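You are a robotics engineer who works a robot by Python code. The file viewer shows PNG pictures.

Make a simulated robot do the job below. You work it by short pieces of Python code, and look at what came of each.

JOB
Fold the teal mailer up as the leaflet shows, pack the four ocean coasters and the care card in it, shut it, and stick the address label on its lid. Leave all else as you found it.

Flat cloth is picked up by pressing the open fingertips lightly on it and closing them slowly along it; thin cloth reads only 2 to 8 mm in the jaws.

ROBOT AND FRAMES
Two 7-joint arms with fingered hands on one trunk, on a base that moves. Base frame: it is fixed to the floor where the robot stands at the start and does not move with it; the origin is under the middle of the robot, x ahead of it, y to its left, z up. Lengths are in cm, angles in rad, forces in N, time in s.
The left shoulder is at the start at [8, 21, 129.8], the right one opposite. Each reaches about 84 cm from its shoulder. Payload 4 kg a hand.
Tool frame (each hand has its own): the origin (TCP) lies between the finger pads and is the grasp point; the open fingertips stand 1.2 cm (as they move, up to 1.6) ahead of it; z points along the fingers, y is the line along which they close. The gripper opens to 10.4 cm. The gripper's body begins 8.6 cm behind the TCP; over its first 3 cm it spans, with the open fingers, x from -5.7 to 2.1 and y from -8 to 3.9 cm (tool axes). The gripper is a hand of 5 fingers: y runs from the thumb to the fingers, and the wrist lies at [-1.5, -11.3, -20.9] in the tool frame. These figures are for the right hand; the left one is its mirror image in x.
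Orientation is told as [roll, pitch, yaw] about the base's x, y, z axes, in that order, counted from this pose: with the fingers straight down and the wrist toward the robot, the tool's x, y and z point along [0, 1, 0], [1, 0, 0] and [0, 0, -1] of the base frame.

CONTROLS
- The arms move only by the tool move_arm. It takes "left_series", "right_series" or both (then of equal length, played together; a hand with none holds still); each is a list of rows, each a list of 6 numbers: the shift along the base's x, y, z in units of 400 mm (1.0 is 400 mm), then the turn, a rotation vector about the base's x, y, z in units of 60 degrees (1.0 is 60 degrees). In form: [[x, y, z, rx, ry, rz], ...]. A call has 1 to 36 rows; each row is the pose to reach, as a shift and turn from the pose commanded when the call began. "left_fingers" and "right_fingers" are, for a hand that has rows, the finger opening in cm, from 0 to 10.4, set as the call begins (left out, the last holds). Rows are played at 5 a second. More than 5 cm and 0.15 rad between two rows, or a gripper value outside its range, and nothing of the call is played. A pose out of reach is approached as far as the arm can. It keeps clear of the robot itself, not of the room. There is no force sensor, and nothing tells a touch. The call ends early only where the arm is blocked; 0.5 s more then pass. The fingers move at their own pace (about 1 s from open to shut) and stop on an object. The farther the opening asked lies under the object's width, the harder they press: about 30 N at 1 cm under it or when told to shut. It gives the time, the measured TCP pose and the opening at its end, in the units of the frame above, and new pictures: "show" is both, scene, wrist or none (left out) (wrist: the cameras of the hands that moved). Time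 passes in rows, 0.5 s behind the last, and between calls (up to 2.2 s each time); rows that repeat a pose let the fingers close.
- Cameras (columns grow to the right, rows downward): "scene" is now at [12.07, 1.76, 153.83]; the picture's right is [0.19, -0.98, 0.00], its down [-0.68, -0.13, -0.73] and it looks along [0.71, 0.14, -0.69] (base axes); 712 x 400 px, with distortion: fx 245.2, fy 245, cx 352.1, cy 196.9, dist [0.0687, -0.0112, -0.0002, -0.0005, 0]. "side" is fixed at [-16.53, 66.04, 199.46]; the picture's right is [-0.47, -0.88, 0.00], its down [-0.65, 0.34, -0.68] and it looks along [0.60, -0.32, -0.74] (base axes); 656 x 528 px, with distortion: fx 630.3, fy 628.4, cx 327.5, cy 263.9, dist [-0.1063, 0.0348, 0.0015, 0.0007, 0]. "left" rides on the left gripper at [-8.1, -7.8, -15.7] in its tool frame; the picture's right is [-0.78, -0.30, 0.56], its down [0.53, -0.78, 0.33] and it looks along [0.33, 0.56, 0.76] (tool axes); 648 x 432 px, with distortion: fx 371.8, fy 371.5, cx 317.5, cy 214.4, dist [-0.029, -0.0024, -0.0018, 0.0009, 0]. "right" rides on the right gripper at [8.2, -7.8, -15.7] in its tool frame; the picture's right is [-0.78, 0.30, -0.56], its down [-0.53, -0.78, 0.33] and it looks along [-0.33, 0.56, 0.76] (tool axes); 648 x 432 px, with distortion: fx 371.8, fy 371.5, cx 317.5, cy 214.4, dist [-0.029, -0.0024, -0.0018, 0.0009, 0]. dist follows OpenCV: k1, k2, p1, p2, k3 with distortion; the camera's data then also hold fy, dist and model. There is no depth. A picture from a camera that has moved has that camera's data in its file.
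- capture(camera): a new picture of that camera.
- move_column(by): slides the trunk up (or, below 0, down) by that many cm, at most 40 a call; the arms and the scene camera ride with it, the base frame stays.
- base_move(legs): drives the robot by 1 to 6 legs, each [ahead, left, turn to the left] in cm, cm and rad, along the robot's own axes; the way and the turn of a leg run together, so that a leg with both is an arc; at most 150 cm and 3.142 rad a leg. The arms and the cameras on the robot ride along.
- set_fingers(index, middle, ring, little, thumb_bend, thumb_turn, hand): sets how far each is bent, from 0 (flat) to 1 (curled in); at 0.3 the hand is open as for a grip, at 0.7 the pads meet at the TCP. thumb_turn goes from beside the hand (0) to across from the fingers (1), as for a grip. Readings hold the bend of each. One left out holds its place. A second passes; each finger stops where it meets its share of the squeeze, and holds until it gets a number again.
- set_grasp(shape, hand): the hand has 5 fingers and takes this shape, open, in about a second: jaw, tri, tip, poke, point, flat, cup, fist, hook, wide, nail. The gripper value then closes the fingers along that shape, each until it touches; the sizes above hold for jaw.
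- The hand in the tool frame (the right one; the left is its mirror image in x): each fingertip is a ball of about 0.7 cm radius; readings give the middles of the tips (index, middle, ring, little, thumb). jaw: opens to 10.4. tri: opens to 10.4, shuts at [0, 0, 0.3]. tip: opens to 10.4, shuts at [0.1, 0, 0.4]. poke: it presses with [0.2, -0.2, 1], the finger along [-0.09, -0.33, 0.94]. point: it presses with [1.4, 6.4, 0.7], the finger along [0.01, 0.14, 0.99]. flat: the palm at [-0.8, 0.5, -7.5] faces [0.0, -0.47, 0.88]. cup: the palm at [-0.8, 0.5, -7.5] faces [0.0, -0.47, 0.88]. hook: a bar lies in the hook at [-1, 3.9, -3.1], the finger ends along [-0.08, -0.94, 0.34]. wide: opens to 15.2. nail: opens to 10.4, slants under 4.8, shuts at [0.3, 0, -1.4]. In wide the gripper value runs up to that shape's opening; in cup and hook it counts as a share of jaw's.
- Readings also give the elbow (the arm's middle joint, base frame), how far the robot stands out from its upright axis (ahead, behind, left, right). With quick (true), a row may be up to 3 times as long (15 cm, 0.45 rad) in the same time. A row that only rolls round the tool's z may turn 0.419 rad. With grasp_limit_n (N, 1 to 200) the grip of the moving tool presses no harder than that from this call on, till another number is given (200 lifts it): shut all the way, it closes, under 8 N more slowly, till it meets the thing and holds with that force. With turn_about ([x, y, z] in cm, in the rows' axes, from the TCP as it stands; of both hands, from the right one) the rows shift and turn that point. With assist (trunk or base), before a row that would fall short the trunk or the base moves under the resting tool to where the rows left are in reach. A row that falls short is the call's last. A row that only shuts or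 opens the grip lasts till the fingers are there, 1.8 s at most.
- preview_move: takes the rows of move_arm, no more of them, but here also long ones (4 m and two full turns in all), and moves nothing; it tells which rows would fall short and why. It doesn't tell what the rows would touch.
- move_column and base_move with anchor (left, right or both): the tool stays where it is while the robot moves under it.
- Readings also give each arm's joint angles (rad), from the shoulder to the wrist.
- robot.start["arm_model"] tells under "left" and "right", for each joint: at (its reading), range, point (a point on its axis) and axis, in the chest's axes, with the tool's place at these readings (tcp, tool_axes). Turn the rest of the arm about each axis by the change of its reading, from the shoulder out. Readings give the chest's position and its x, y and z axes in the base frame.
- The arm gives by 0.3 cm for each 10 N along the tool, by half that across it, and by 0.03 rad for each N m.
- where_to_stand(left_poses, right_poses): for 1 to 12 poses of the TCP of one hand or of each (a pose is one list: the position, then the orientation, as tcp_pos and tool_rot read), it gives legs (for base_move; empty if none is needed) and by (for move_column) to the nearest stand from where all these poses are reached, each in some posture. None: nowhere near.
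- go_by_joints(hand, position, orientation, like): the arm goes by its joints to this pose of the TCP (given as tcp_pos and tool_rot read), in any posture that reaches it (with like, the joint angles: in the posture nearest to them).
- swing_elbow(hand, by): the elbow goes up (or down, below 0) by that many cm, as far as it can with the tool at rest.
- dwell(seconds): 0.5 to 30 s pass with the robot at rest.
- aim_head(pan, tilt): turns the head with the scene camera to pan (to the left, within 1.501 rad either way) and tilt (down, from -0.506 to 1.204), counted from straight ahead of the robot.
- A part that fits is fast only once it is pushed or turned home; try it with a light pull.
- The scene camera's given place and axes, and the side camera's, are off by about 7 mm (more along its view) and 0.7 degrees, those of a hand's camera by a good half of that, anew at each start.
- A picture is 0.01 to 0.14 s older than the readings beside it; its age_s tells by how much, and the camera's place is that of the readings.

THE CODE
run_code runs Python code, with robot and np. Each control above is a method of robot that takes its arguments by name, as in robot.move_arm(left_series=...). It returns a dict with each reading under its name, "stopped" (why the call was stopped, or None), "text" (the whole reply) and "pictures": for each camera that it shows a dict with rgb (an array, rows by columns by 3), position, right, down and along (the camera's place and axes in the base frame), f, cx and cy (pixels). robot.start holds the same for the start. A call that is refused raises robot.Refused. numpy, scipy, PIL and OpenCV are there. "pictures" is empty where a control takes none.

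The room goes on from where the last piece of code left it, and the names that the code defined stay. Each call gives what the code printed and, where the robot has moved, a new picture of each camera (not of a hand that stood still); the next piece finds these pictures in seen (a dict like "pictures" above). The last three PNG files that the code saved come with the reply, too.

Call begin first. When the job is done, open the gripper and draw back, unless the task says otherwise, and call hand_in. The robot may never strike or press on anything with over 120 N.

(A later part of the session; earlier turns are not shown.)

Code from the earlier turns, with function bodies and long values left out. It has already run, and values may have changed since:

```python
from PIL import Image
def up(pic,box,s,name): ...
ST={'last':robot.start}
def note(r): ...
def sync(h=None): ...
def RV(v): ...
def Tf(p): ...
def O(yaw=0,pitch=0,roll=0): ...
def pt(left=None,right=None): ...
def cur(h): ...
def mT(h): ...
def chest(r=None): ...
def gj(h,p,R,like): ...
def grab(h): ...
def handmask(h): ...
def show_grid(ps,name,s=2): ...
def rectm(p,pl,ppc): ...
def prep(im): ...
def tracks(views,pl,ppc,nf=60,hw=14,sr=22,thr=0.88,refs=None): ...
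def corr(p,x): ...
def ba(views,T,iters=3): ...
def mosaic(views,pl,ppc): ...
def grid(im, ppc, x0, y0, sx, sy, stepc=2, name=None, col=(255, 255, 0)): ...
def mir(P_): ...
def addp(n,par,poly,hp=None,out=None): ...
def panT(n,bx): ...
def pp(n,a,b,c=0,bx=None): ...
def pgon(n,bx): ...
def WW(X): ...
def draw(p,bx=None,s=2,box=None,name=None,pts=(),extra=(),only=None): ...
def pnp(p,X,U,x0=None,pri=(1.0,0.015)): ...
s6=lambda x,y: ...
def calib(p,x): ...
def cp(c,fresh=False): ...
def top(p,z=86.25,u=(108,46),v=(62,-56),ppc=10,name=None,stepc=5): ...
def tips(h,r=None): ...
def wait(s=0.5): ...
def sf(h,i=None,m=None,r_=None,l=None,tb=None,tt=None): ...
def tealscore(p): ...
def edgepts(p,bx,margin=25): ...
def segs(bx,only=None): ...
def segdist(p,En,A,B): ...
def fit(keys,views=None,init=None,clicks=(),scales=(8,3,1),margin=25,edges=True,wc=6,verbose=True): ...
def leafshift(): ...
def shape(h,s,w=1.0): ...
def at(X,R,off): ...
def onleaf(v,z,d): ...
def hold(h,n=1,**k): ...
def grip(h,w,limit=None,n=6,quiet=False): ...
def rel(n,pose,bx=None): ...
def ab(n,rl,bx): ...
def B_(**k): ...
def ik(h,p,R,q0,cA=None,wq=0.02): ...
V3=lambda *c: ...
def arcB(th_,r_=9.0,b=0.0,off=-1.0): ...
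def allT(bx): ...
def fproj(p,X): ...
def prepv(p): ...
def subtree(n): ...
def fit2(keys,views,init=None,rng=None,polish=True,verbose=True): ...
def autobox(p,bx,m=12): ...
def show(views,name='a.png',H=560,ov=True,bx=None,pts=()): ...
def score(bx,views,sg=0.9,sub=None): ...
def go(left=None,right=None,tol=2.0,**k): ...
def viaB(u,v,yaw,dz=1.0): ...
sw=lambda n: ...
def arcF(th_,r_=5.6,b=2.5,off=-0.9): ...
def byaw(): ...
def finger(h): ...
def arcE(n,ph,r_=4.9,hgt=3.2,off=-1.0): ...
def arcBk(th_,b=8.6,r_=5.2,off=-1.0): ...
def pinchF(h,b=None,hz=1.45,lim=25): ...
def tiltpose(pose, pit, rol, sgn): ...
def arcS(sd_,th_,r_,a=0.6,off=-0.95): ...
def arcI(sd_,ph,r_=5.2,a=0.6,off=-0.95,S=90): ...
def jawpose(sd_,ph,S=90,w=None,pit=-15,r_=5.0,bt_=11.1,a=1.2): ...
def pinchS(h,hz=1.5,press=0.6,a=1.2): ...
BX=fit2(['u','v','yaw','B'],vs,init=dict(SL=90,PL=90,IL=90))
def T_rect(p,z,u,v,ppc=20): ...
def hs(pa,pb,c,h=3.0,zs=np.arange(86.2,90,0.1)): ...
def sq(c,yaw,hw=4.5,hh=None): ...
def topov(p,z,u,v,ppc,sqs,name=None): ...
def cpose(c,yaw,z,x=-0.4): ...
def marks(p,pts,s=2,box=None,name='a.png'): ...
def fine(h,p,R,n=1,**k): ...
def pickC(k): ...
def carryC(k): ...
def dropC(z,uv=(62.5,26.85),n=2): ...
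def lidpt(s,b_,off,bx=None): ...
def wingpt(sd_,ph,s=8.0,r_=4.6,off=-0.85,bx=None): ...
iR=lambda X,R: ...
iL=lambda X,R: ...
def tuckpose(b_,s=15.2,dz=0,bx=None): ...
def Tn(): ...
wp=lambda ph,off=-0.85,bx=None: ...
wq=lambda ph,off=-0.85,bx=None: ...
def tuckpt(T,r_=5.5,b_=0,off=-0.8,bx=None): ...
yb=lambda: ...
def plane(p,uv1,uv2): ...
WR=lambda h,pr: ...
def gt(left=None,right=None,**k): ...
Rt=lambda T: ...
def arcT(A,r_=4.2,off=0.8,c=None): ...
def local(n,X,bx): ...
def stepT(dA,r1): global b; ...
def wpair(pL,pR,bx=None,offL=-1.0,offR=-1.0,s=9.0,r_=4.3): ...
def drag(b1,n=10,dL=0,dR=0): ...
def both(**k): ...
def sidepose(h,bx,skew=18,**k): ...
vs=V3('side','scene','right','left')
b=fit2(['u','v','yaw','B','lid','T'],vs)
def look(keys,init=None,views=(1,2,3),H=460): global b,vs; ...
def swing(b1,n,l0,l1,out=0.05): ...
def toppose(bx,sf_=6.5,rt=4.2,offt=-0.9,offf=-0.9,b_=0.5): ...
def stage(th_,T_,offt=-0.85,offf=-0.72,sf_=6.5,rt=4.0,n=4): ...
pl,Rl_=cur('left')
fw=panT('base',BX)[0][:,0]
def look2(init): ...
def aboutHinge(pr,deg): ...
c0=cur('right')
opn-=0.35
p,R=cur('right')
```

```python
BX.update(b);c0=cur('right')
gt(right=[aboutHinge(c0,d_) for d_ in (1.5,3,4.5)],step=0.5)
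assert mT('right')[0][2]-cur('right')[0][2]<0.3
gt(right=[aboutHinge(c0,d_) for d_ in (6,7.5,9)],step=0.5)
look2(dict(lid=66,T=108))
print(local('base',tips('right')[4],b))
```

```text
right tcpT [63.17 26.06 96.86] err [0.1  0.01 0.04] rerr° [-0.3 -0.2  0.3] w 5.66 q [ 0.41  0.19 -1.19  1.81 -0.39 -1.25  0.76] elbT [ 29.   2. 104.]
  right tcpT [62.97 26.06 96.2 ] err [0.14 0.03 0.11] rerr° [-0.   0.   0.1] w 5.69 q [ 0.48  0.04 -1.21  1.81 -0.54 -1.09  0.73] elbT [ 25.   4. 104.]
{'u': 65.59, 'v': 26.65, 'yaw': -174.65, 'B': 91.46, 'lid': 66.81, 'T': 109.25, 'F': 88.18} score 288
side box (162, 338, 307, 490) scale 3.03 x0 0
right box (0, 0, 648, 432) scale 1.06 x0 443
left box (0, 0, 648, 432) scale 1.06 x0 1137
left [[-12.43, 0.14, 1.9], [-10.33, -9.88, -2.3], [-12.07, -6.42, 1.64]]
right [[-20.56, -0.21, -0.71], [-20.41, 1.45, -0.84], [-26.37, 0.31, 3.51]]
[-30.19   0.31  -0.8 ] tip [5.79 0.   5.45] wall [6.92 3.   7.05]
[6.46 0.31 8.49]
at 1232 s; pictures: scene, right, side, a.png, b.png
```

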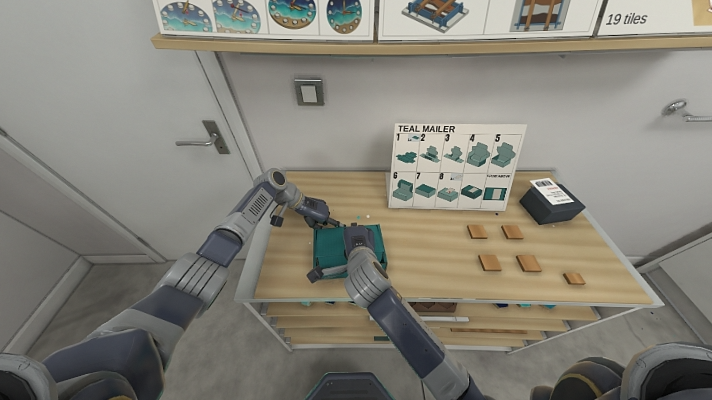

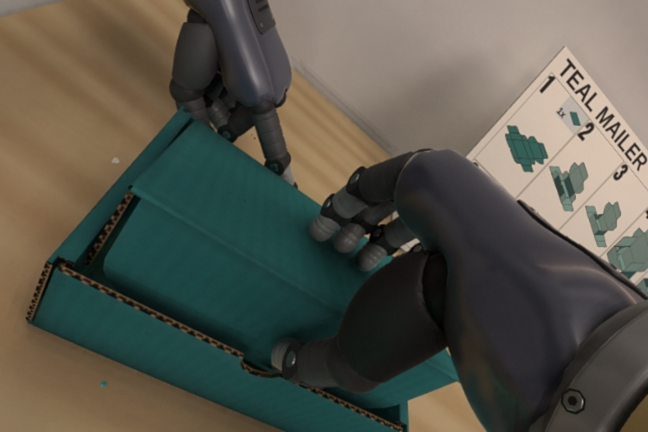

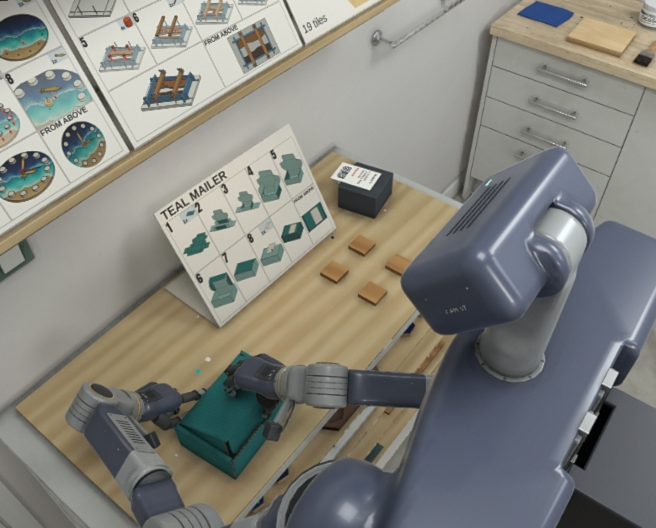

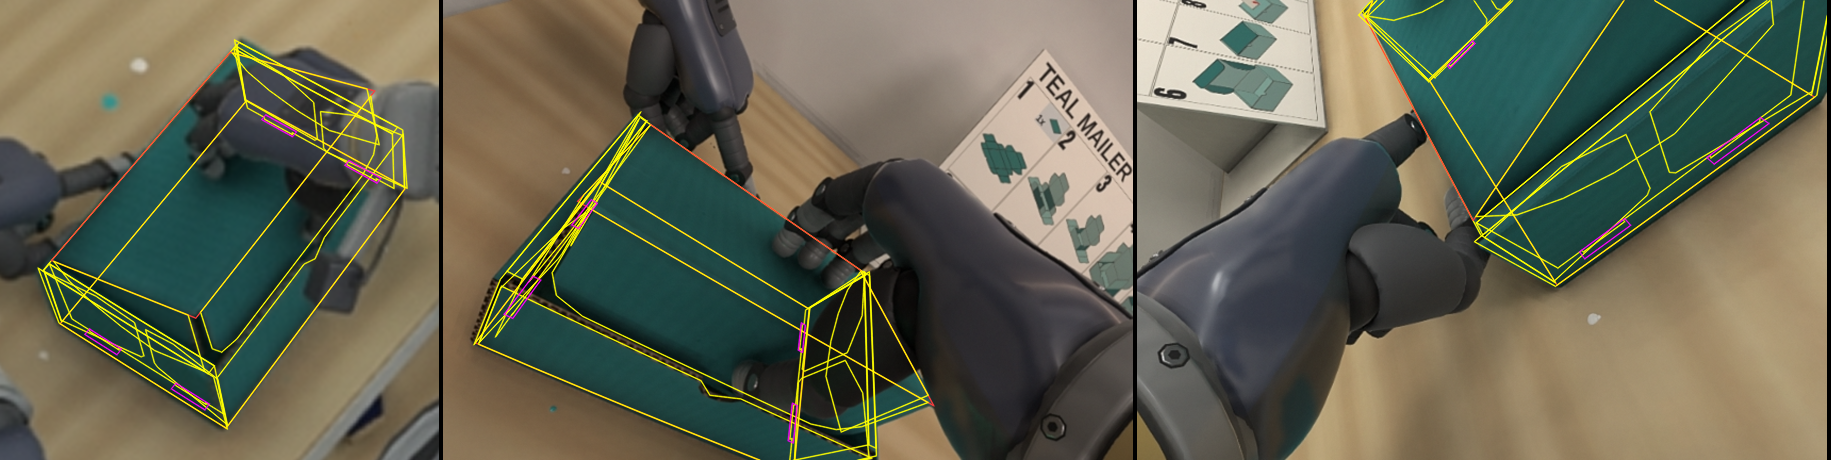

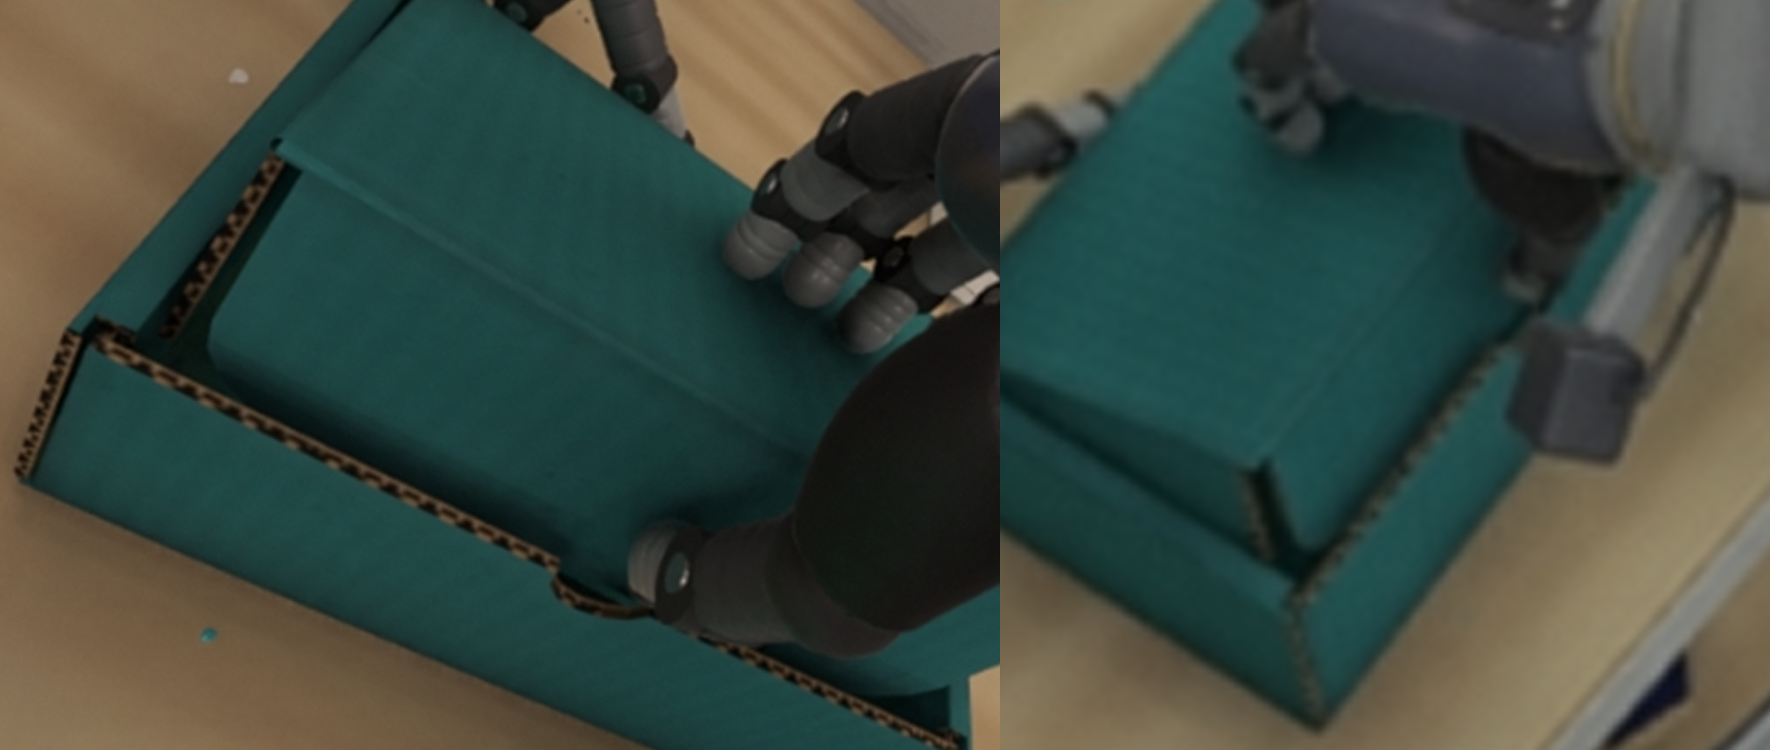

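```python
BX.update(b)
r=sf('right',tb=0.25);print(r['right_fingertips'],r['right_bend'])
t_=np.array(r['right_fingertips']);FO=(t_[0]+t_[1])/2
p,R=cur('right');X=p+R@FO;q=local('lid',X,BX);print(q,local('lid',np.mean(tips('right')[:2],0),BX))
pit0=np.degrees(np.arcsin(R[2,1]));print(pit0)
def press(th_,s,pit,off=-0.75,B=91):
    return at(lidpt(s,0.6,off,B_(lid=th_,B=B)),O(yb(),-pit),FO)
print(press(BX['lid'],-13.8-q[0],pit0,q[2])[0],p)
gt(right=[press(68,7,12),press(70,7.5,5),press(73,8,0),press(76,8.5,-3)],step=0.6)
look2(dict(lid=76,T=95,F=84))
```

```text
[[0.6, 3.15, 0.45], [-1.06, 3.37, 0.45], [-2.72, 3.01, 0.05], [-4.3, 3.12, -1.21], [-0.47, -6.53, -0.17]] [0.51, 0.49, 0.53, 0.54, 0.29, 1.0]
[-20.57   0.64  -0.62] [-20.51   0.65  -0.64]
15.61318914057706
[62.92 26.03 96.14] [62.84 26.03 96.09]
  right tcpT [60.94 25.9  96.81] err [0.06 0.06 0.1 ] rerr° [-0.1  0.   0.3] w 8.38 q [ 0.3   0.37 -1.12  1.8  -0.07 -1.52  0.76] elbT [ 35.   1. 105.]
{'u': 65.32, 'v': 26.7, 'yaw': -174.69, 'B': 93.25, 'lid': 75.37, 'T': 93.23, 'F': 88.51} score 273
side box (162, 339, 308, 491) scale 3.03 x0 0
right box (0, 0, 648, 432) scale 1.06 x0 446
left box (0, 0, 648, 432) scale 1.06 x0 1140
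left [[-12.21, 0.34, 2.09], [-9.62, -9.65, -1.76], [-12.27, -6.22, 1.86]]
right [[-21.65, -0.24, -1.2], [-21.31, 1.42, -1.25], [-31.47, 0.9, -0.41]]
[-26.08   0.9   -4.69] tip [ 7.31 -0.    3.26] wall [6.88 3.   7.05]
at 1235 s; pictures: scene, right, side, a.png, b.png
```

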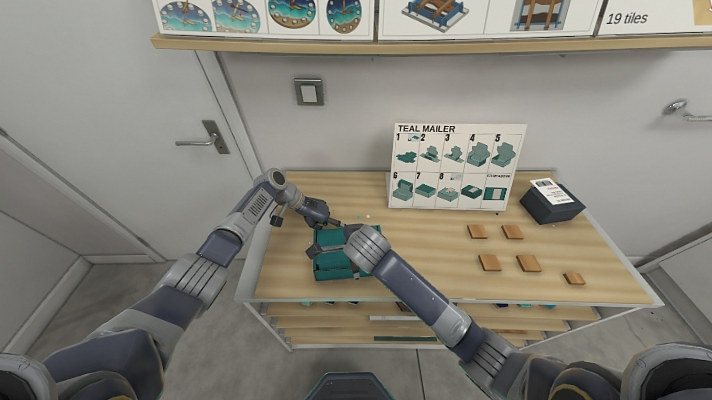

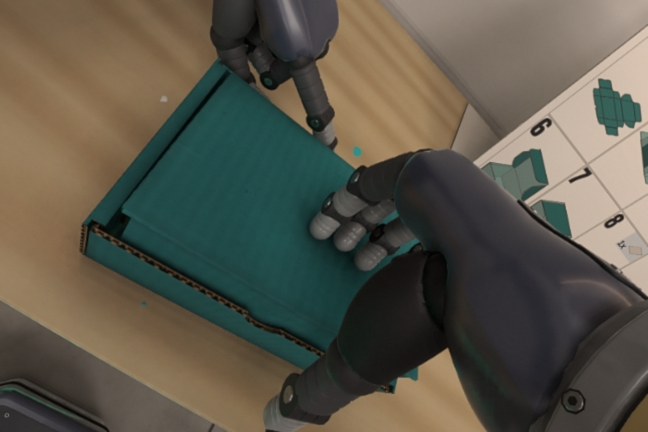

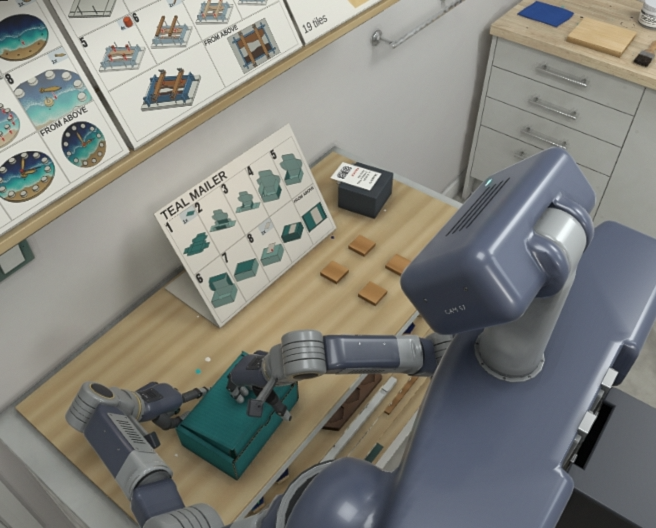

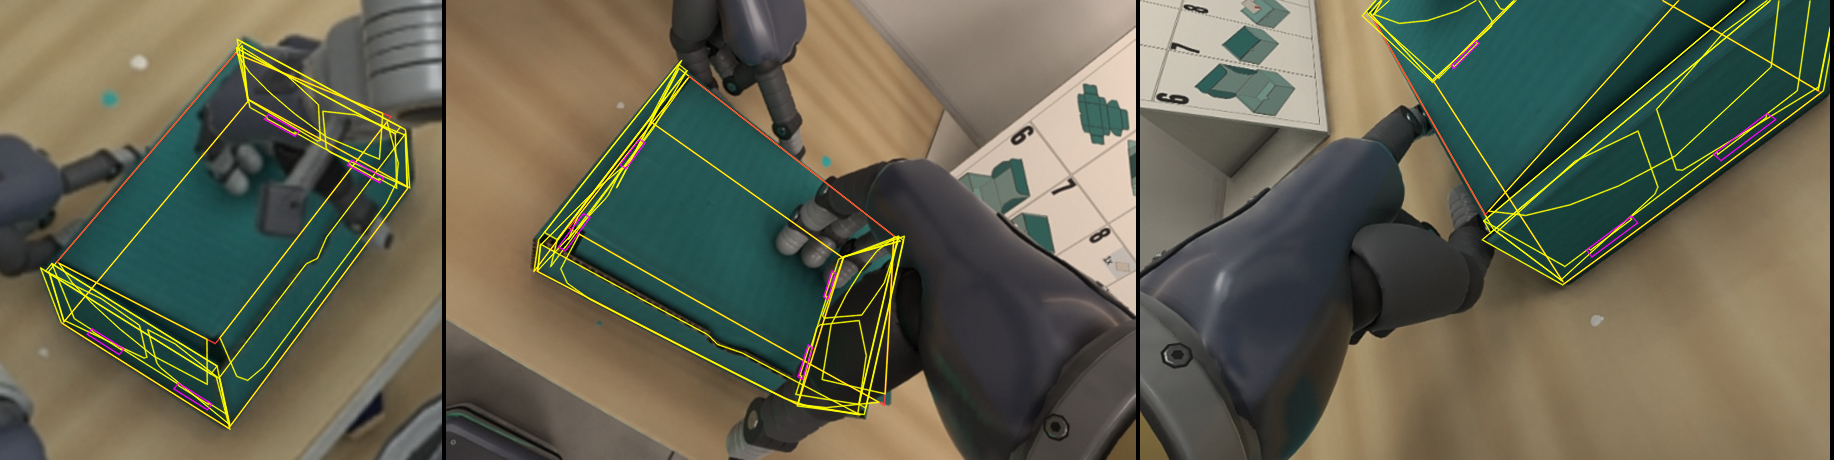

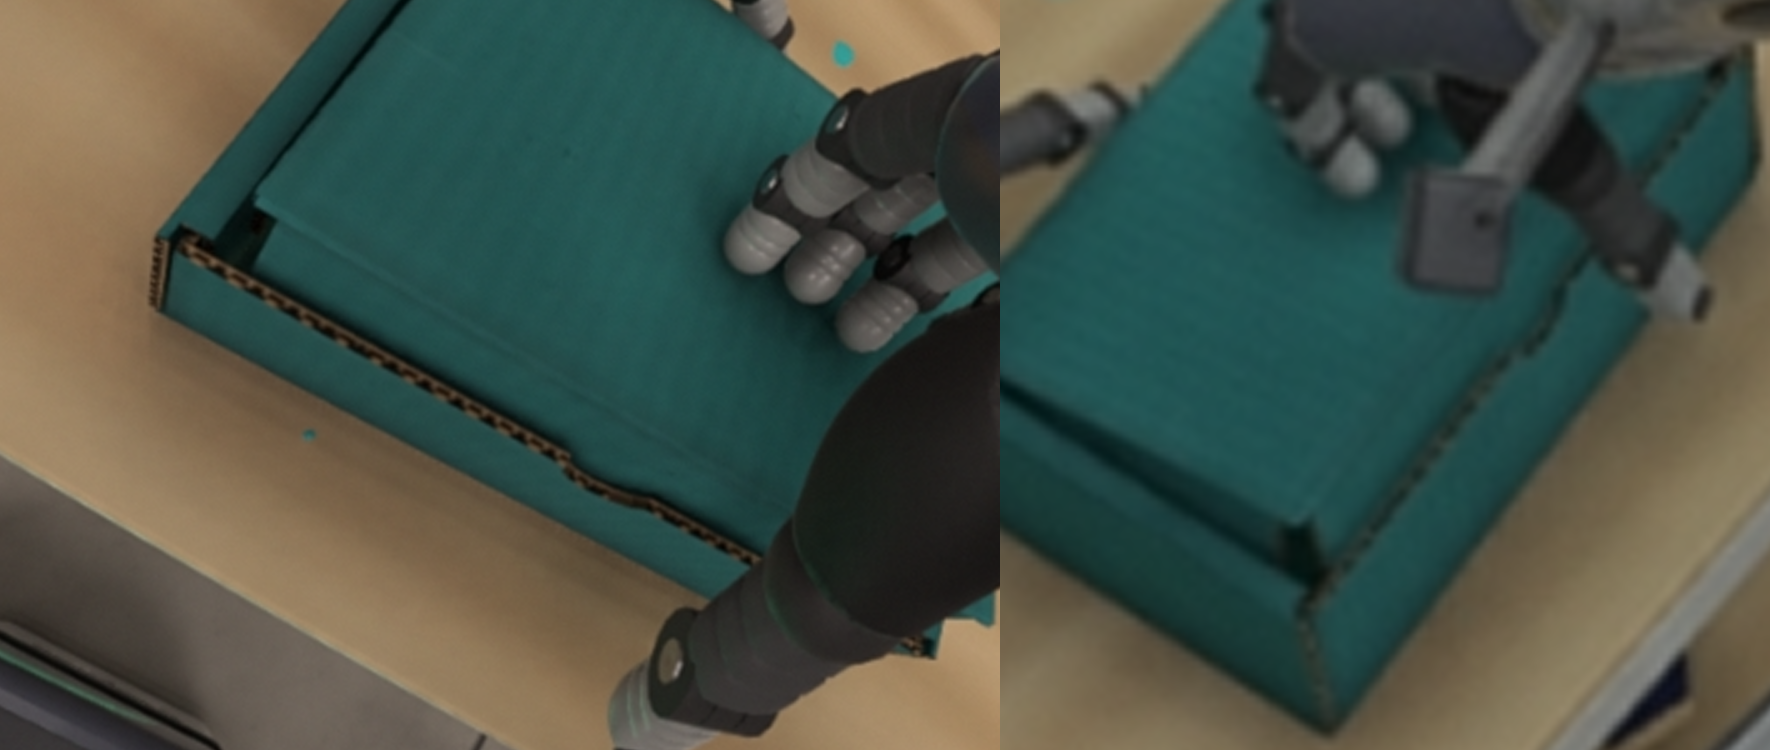

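```python
BX.update(u=65.4,v=26.7,yaw=-174.8,B=91,F=88.5,lid=77,T=96)
pl,Rl_=cur('left');gt(left=[(pl-1.0*fw,Rl_)],step=0.5,quiet=True)
for th_,s in ((80,9),(84,9.7),(87,10.3),(89,10.5),(90.5,10.5)):
    gt(right=[press(th_,s,-5,B=90.5)],step=0.4,quiet=True)
    e=mT('right')[0]-cur('right')[0];print(th_,e.round(2),np.array(tips('right'))[:2,2].round(2),ST['last']['right_bend'])
    if e[2]>0.3: break
look2(dict(lid=90,T=90,B=90))
```

```text
80 [0.15 0.04 0.11] [95.76 95.78] [0.5, 0.48, 0.53, 0.54, 0.34, 1.0]
84 [ 0.14 -0.04  0.04] [95.14 95.16] [0.5, 0.49, 0.53, 0.54, 0.34, 1.0]
87 [ 0.21 -0.07  0.02] [94.64 94.65] [0.5, 0.49, 0.53, 0.54, 0.34, 1.0]
89 [ 0.05 -0.1  -0.06] [94.2  94.22] [0.5, 0.49, 0.53, 0.54, 0.34, 1.0]
90.5 [ 0.04 -0.2  -0.04] [93.95 93.96] [0.5, 0.49, 0.53, 0.54, 0.34, 1.0]
{'u': 65.21, 'v': 26.76, 'yaw': -175.13, 'B': 89.81, 'lid': 92.38, 'T': 91.75, 'F': 88.41} score 242
side box (162, 339, 309, 492) scale 3.01 x0 0
right box (0, 0, 648, 432) scale 1.06 x0 446
left box (0, 0, 648, 432) scale 1.06 x0 1140
left [[-11.95, 0.41, 2.44], [-8.61, -9.6, -0.7], [-12.01, -6.14, 2.19]]
right [[-24.12, 0.04, -0.89], [-23.93, 1.72, -0.9], [-33.78, 1.24, -2.78]]
[-23.76   1.24  -6.94] tip [ 5.77 -0.    0.17] wall [6.9  3.   7.05]
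at 1241 s; pictures: scene, right, left, side, a.png, b.png
```

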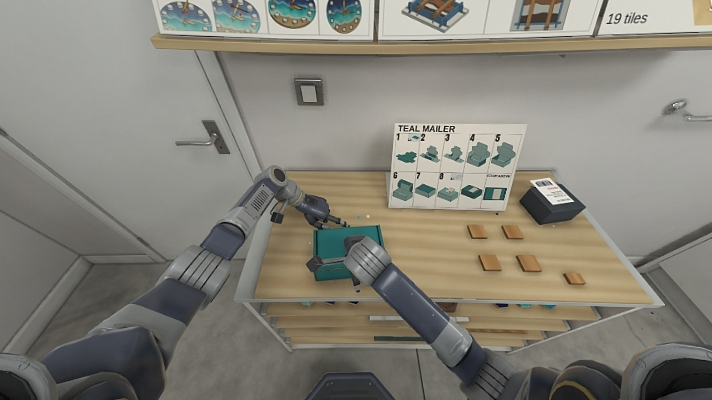

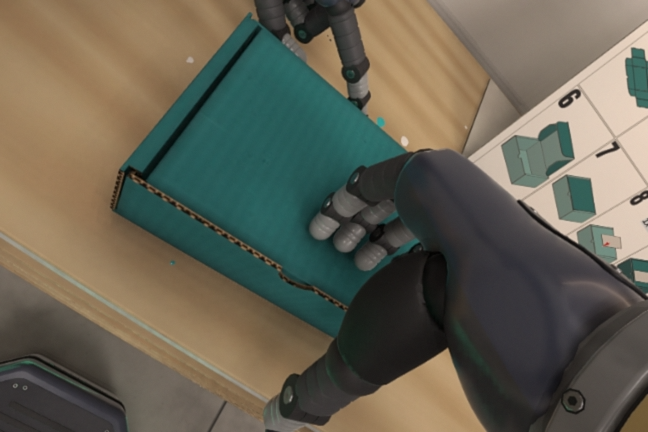

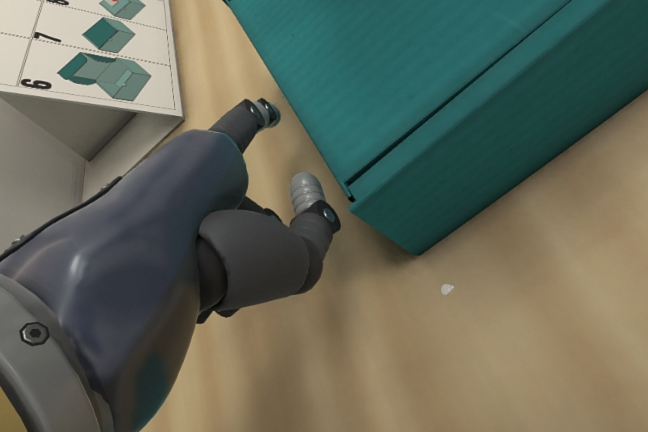

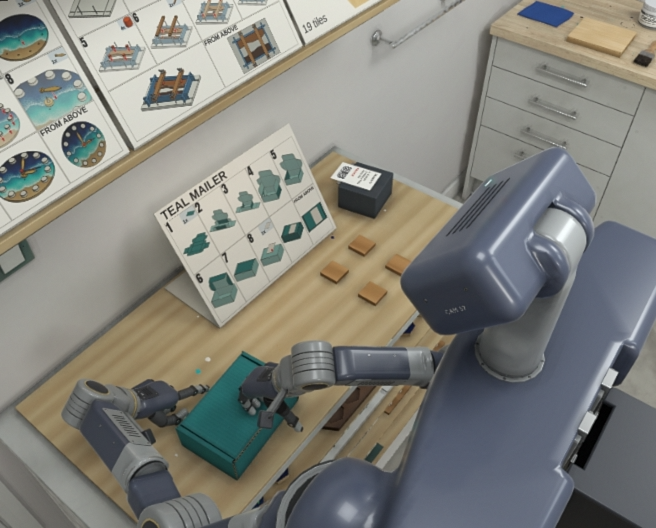

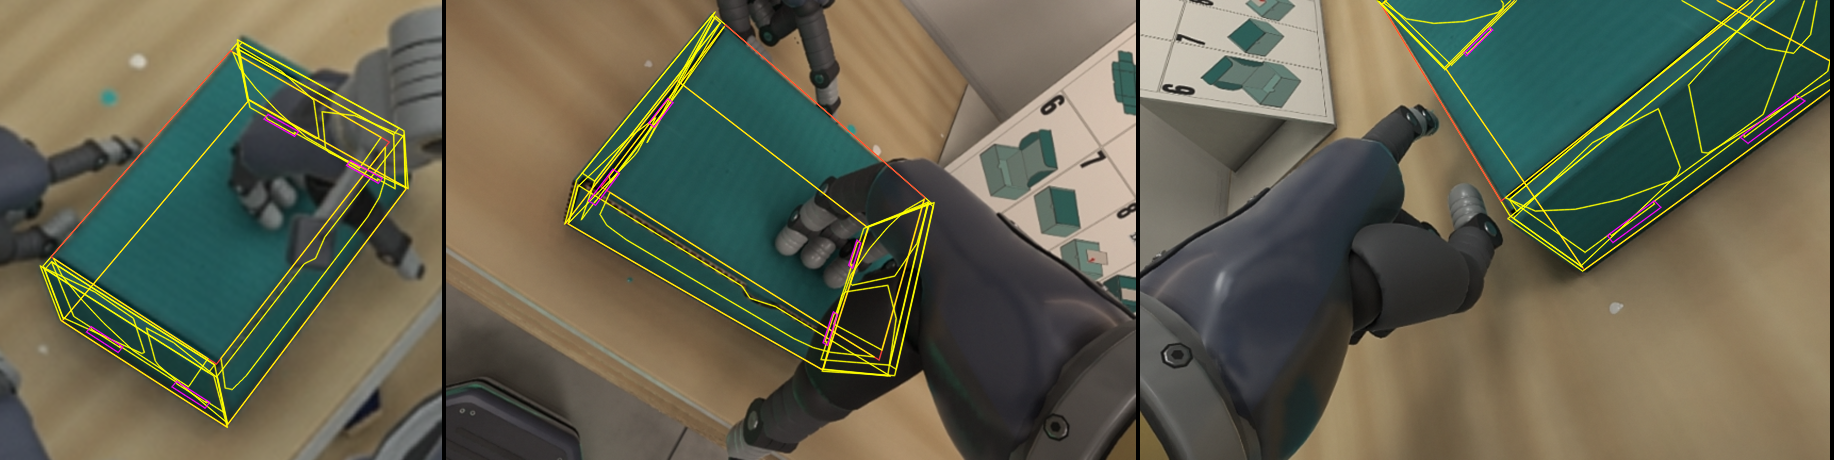

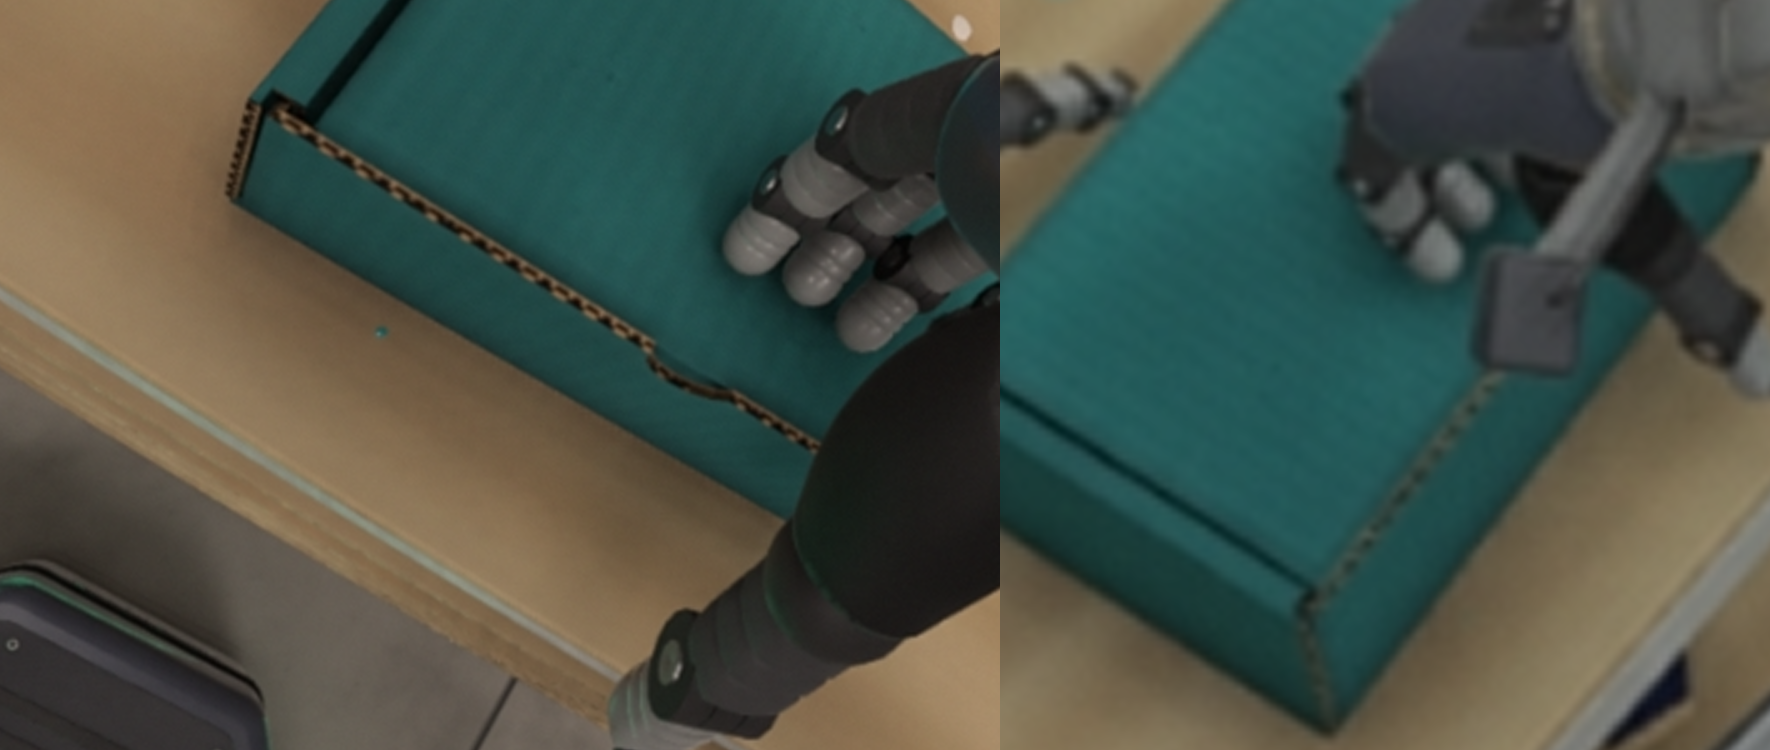

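```python
BX.update(b);BX['lid']=90.5
p,R=cur('right')
gt(right=[(p+[0,0,1.0],R),(p+[0,0,2.5],R)],step=0.25)
wait(1.0)
pl,Rl_=cur('left')
gt(left=[(pl+[1,4,6],Rl_),(pl+[-4,14,12],O(-80,0)),((58,52,98),O(-65,-30))],step=2)
look(['u','v','yaw','B','lid','F'],dict(lid=88),views=(0,2,3))
up(vs[3],(250,0,648,260),3,'b.png')
```

```text
right tcpT [58.48 25.64 97.15] err [ 0.1  -0.05 -0.1 ] rerr° [-0.1  0.2  0.3] w 8.02 q [ 0.32  0.34 -1.14  1.86 -0.07 -1.59  0.75] elbT [ 33.   2. 105.]
  left tcpT [57.99 51.81 97.75] err [-0.01 -0.19 -0.25] rerr° [0.1 0.1 0.1] w 5.02 q [ 1.2   0.25 -0.56  1.5   1.32 -1.8  -1.52] elbT [ 27.  54. 104.]
{'u': 65.17, 'v': 26.72, 'yaw': -175.04, 'B': 90.81, 'lid': 89.51, 'F': 88.92} score 327
side box (163, 339, 309, 492) scale 3.01 x0 0
right box (0, 0, 648, 432) scale 1.06 x0 443
left box (0, 0, 648, 432) scale 1.06 x0 1137
left [[-23.89, -18.55, -11.26], [-25.54, -29.19, -8.98], [-26.61, -23.7, -8.24]]
right [[-24.05, -0.16, -3.15], [-23.72, 1.52, -3.03], [-33.29, 0.96, -4.46]]
at 1248 s; pictures: scene, right, left, side, a.png, b.png
```

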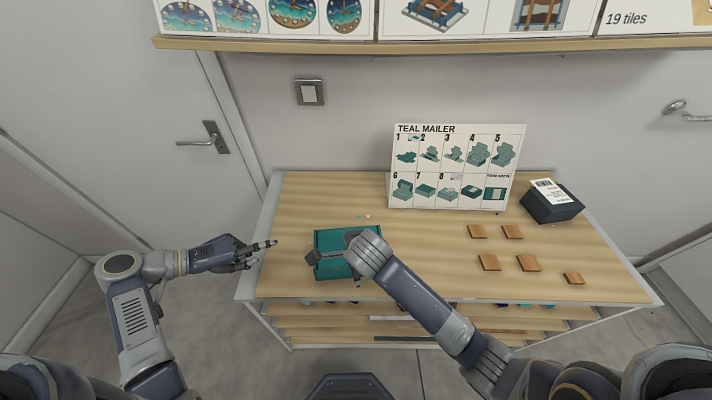

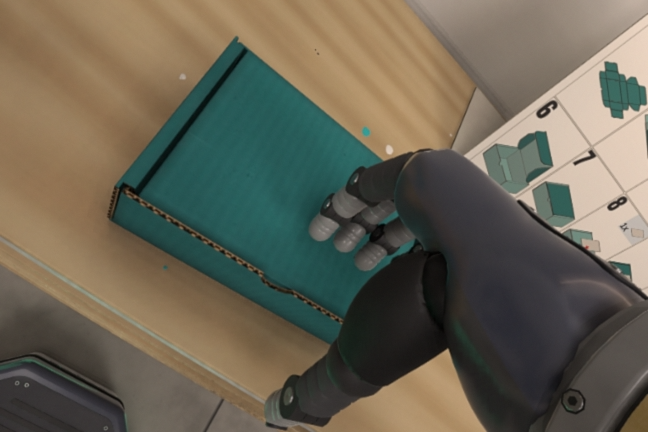

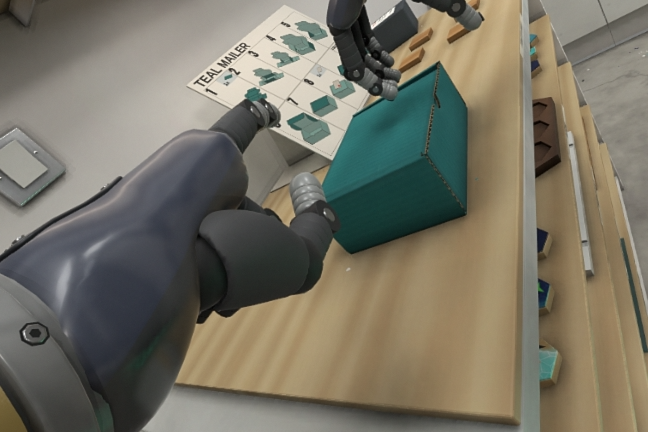

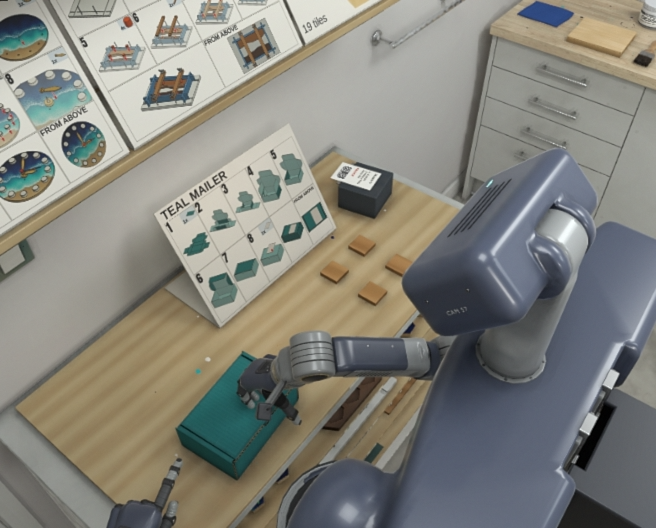

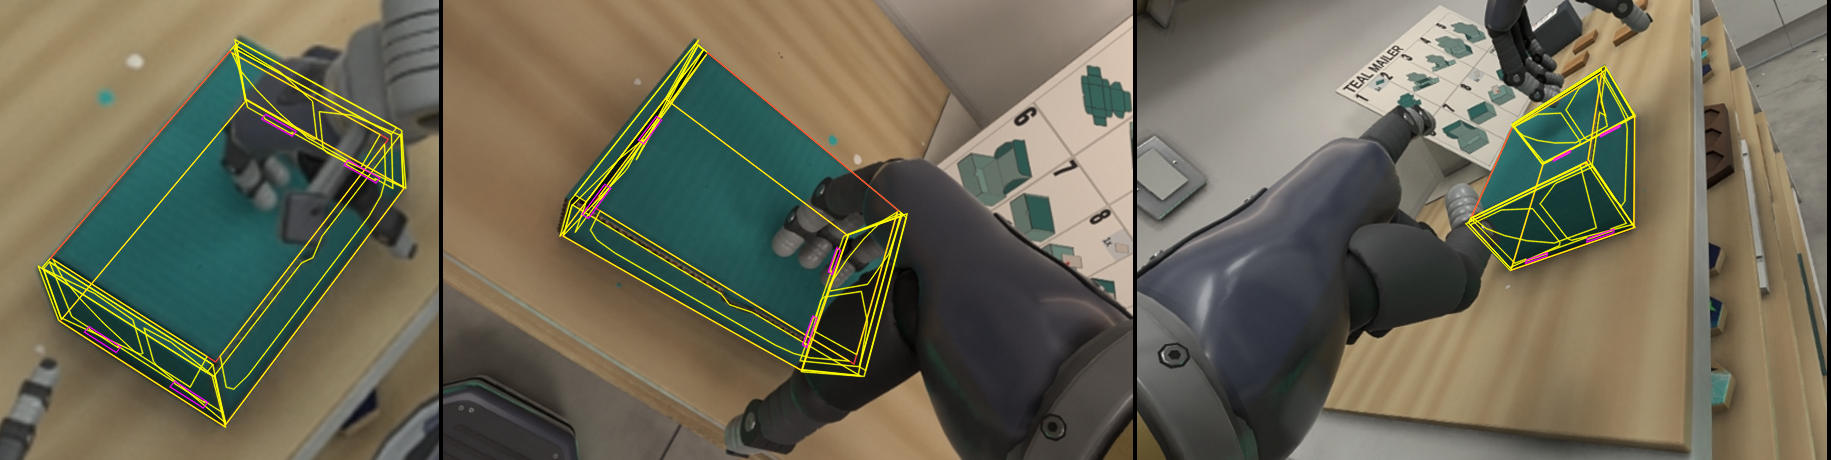

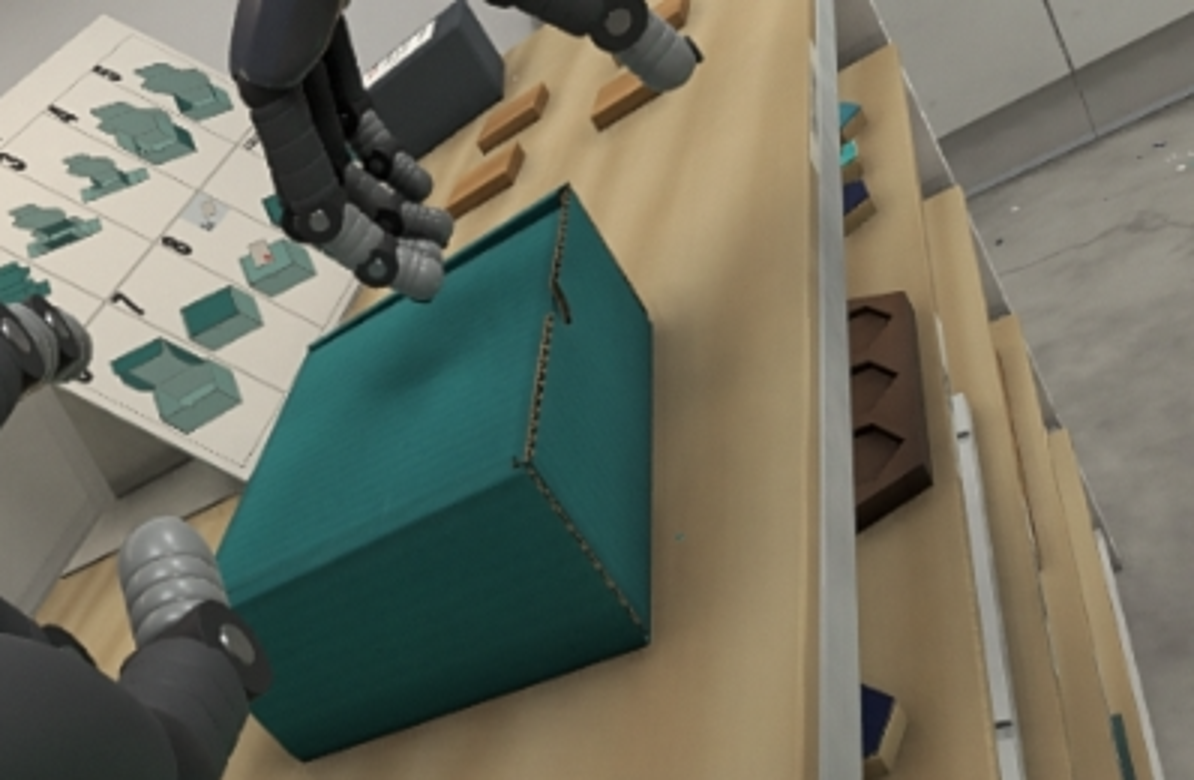

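```python
BX.update(b)
p,R=cur('right')
gt(right=[(p+[0,0,8],R),((54,2,108),O(10,-10))],left=[((54,52,106),O(-50,-15)),((50,48,110),O(-30,-10))],step=3)
shape('right','tri');grip('right',3,quiet=True)
note(robot.aim_head(pan=-0.9,tilt=0.9))
v=V3('scene','side');up(v[0],(0,0,712,400),2,'a.png')
print(ST['last']['stands out'])
```

```text
left tcpT [ 49.98  47.73 109.97] err [-0.02 -0.27 -0.03] rerr° [-0.   0.2 -0.2] w 5.02 q [ 1.19  0.   -0.56  2.47  0.79 -1.93 -0.65] elbT [ 24.  47. 104.]
  right tcpT [ 54.01   2.08 108.04] err [0.01 0.08 0.04] rerr° [-0.4  0.2  0.3] w 8.02 q [ 1.2  -0.07 -0.67  2.42  0.46 -1.68 -0.51] elbT [ 23.   9. 104.]
[42.1, 27.0, 35.1, 33.8]
at 1258 s; pictures: scene, right, left, side, a.png
```

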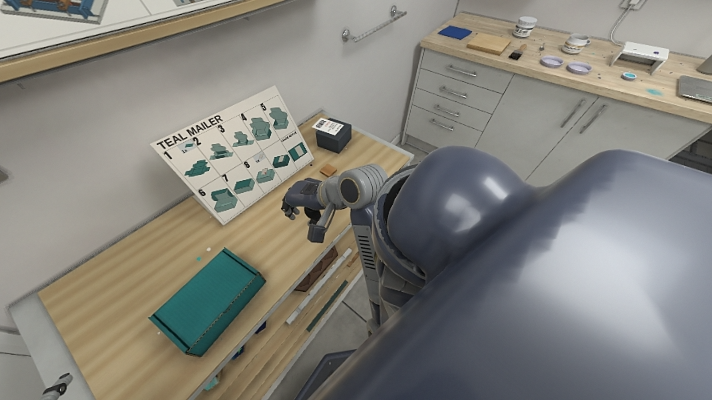

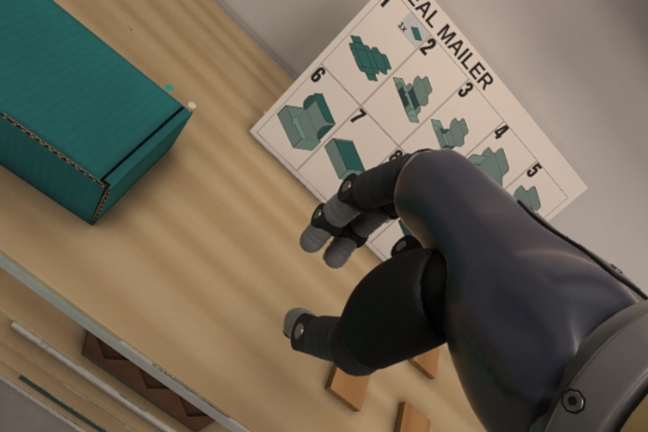

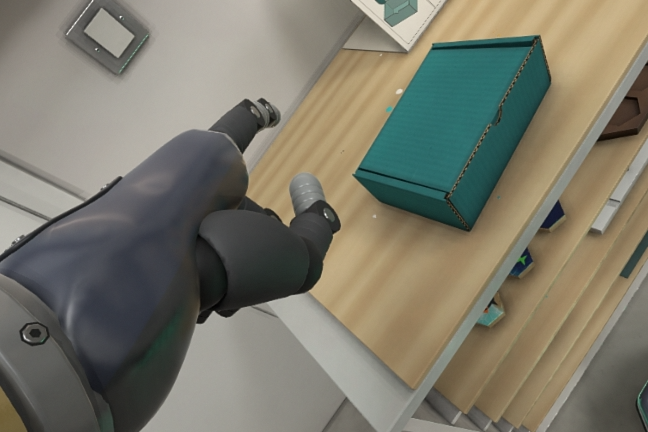

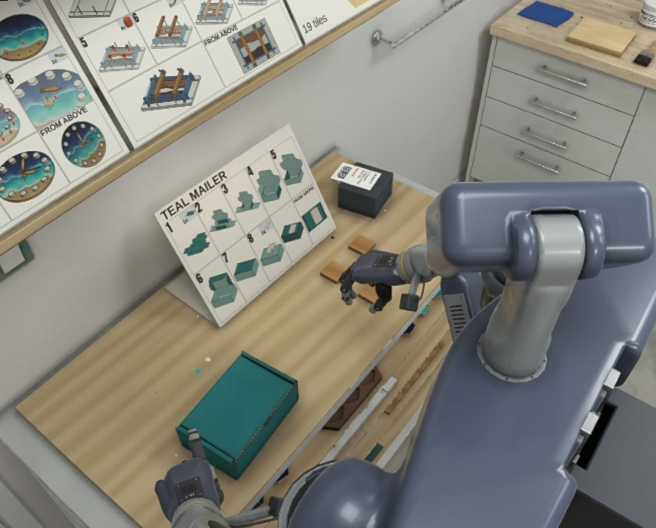

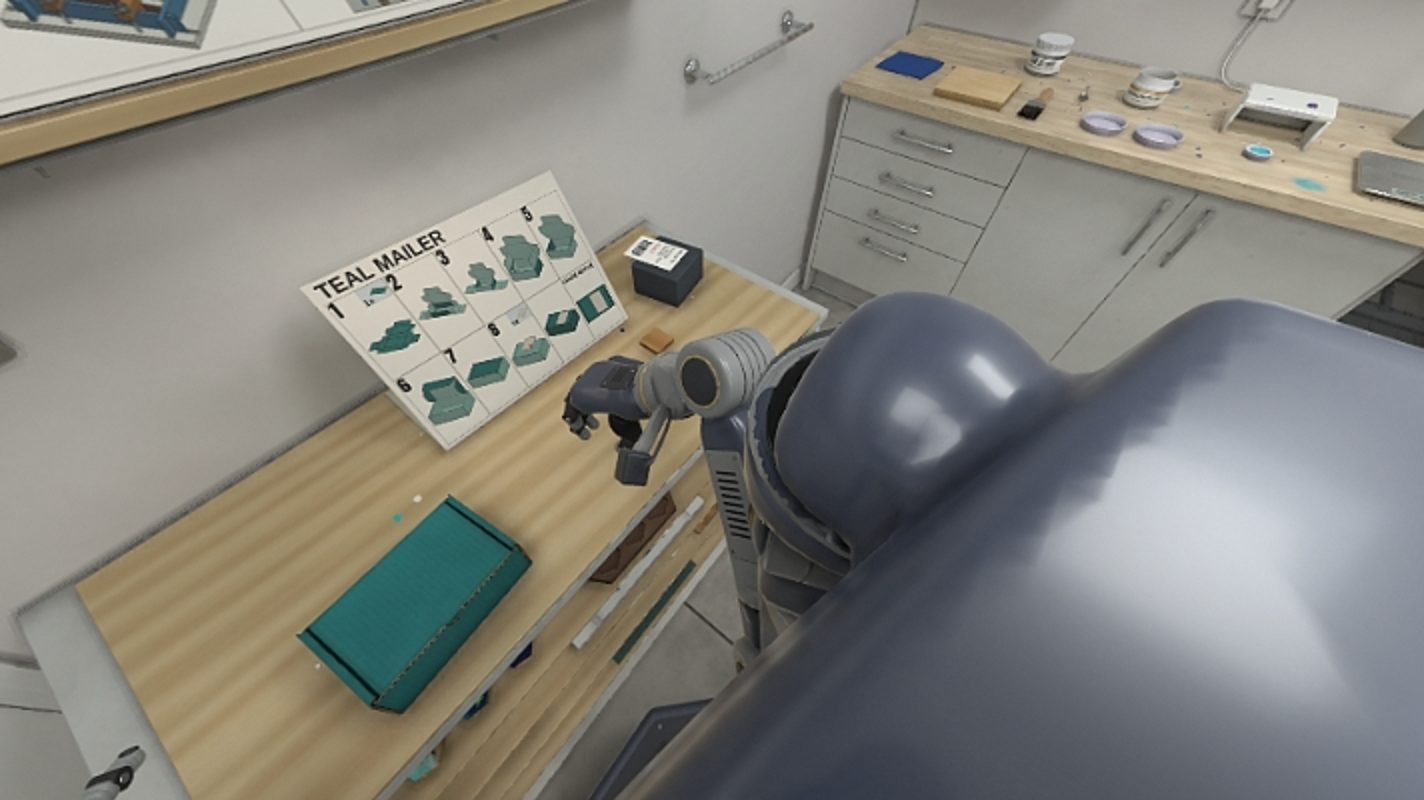

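```python
r=robot.base_move(legs=[[0,-45,0]]);note(r);sync();print(Tf(chest()[0]),r['stopped'])
note(robot.aim_head(pan=-0.35,tilt=0.75))
gt(right=[((66,-48,108),O(0,-10)),((76,-54,106),O(0,-10))],step=3)
LB1=V3('right','scene','side')
pt(right=[((78,-60,102),O(40,-20))])
up(LB1[0],(0,0,648,432),2,'a.png')
```

```text
[ 17.78 -18.23 133.95] None
  right tcpT [ 75.97 -54.19 105.98] err [-0.03 -0.19 -0.02] rerr° [ 0.  -0.1  0.3] w 2.97 q [ 0.88  0.65 -0.65  1.56  0.53 -1.24 -0.12] elbT [ 35. -53. 109.]
every row is in reach
right fingertips at the last pose, as now bent (base frame): [[96.3, -18.2, 102.4], [97.9, -19.0, 102.4], [97.4, -24.0, 107.0], [98.4, -24.8, 107.6], [95.3, -22.5, 101.0]]
at 1265 s; pictures: scene, right, left, side, a.png
```

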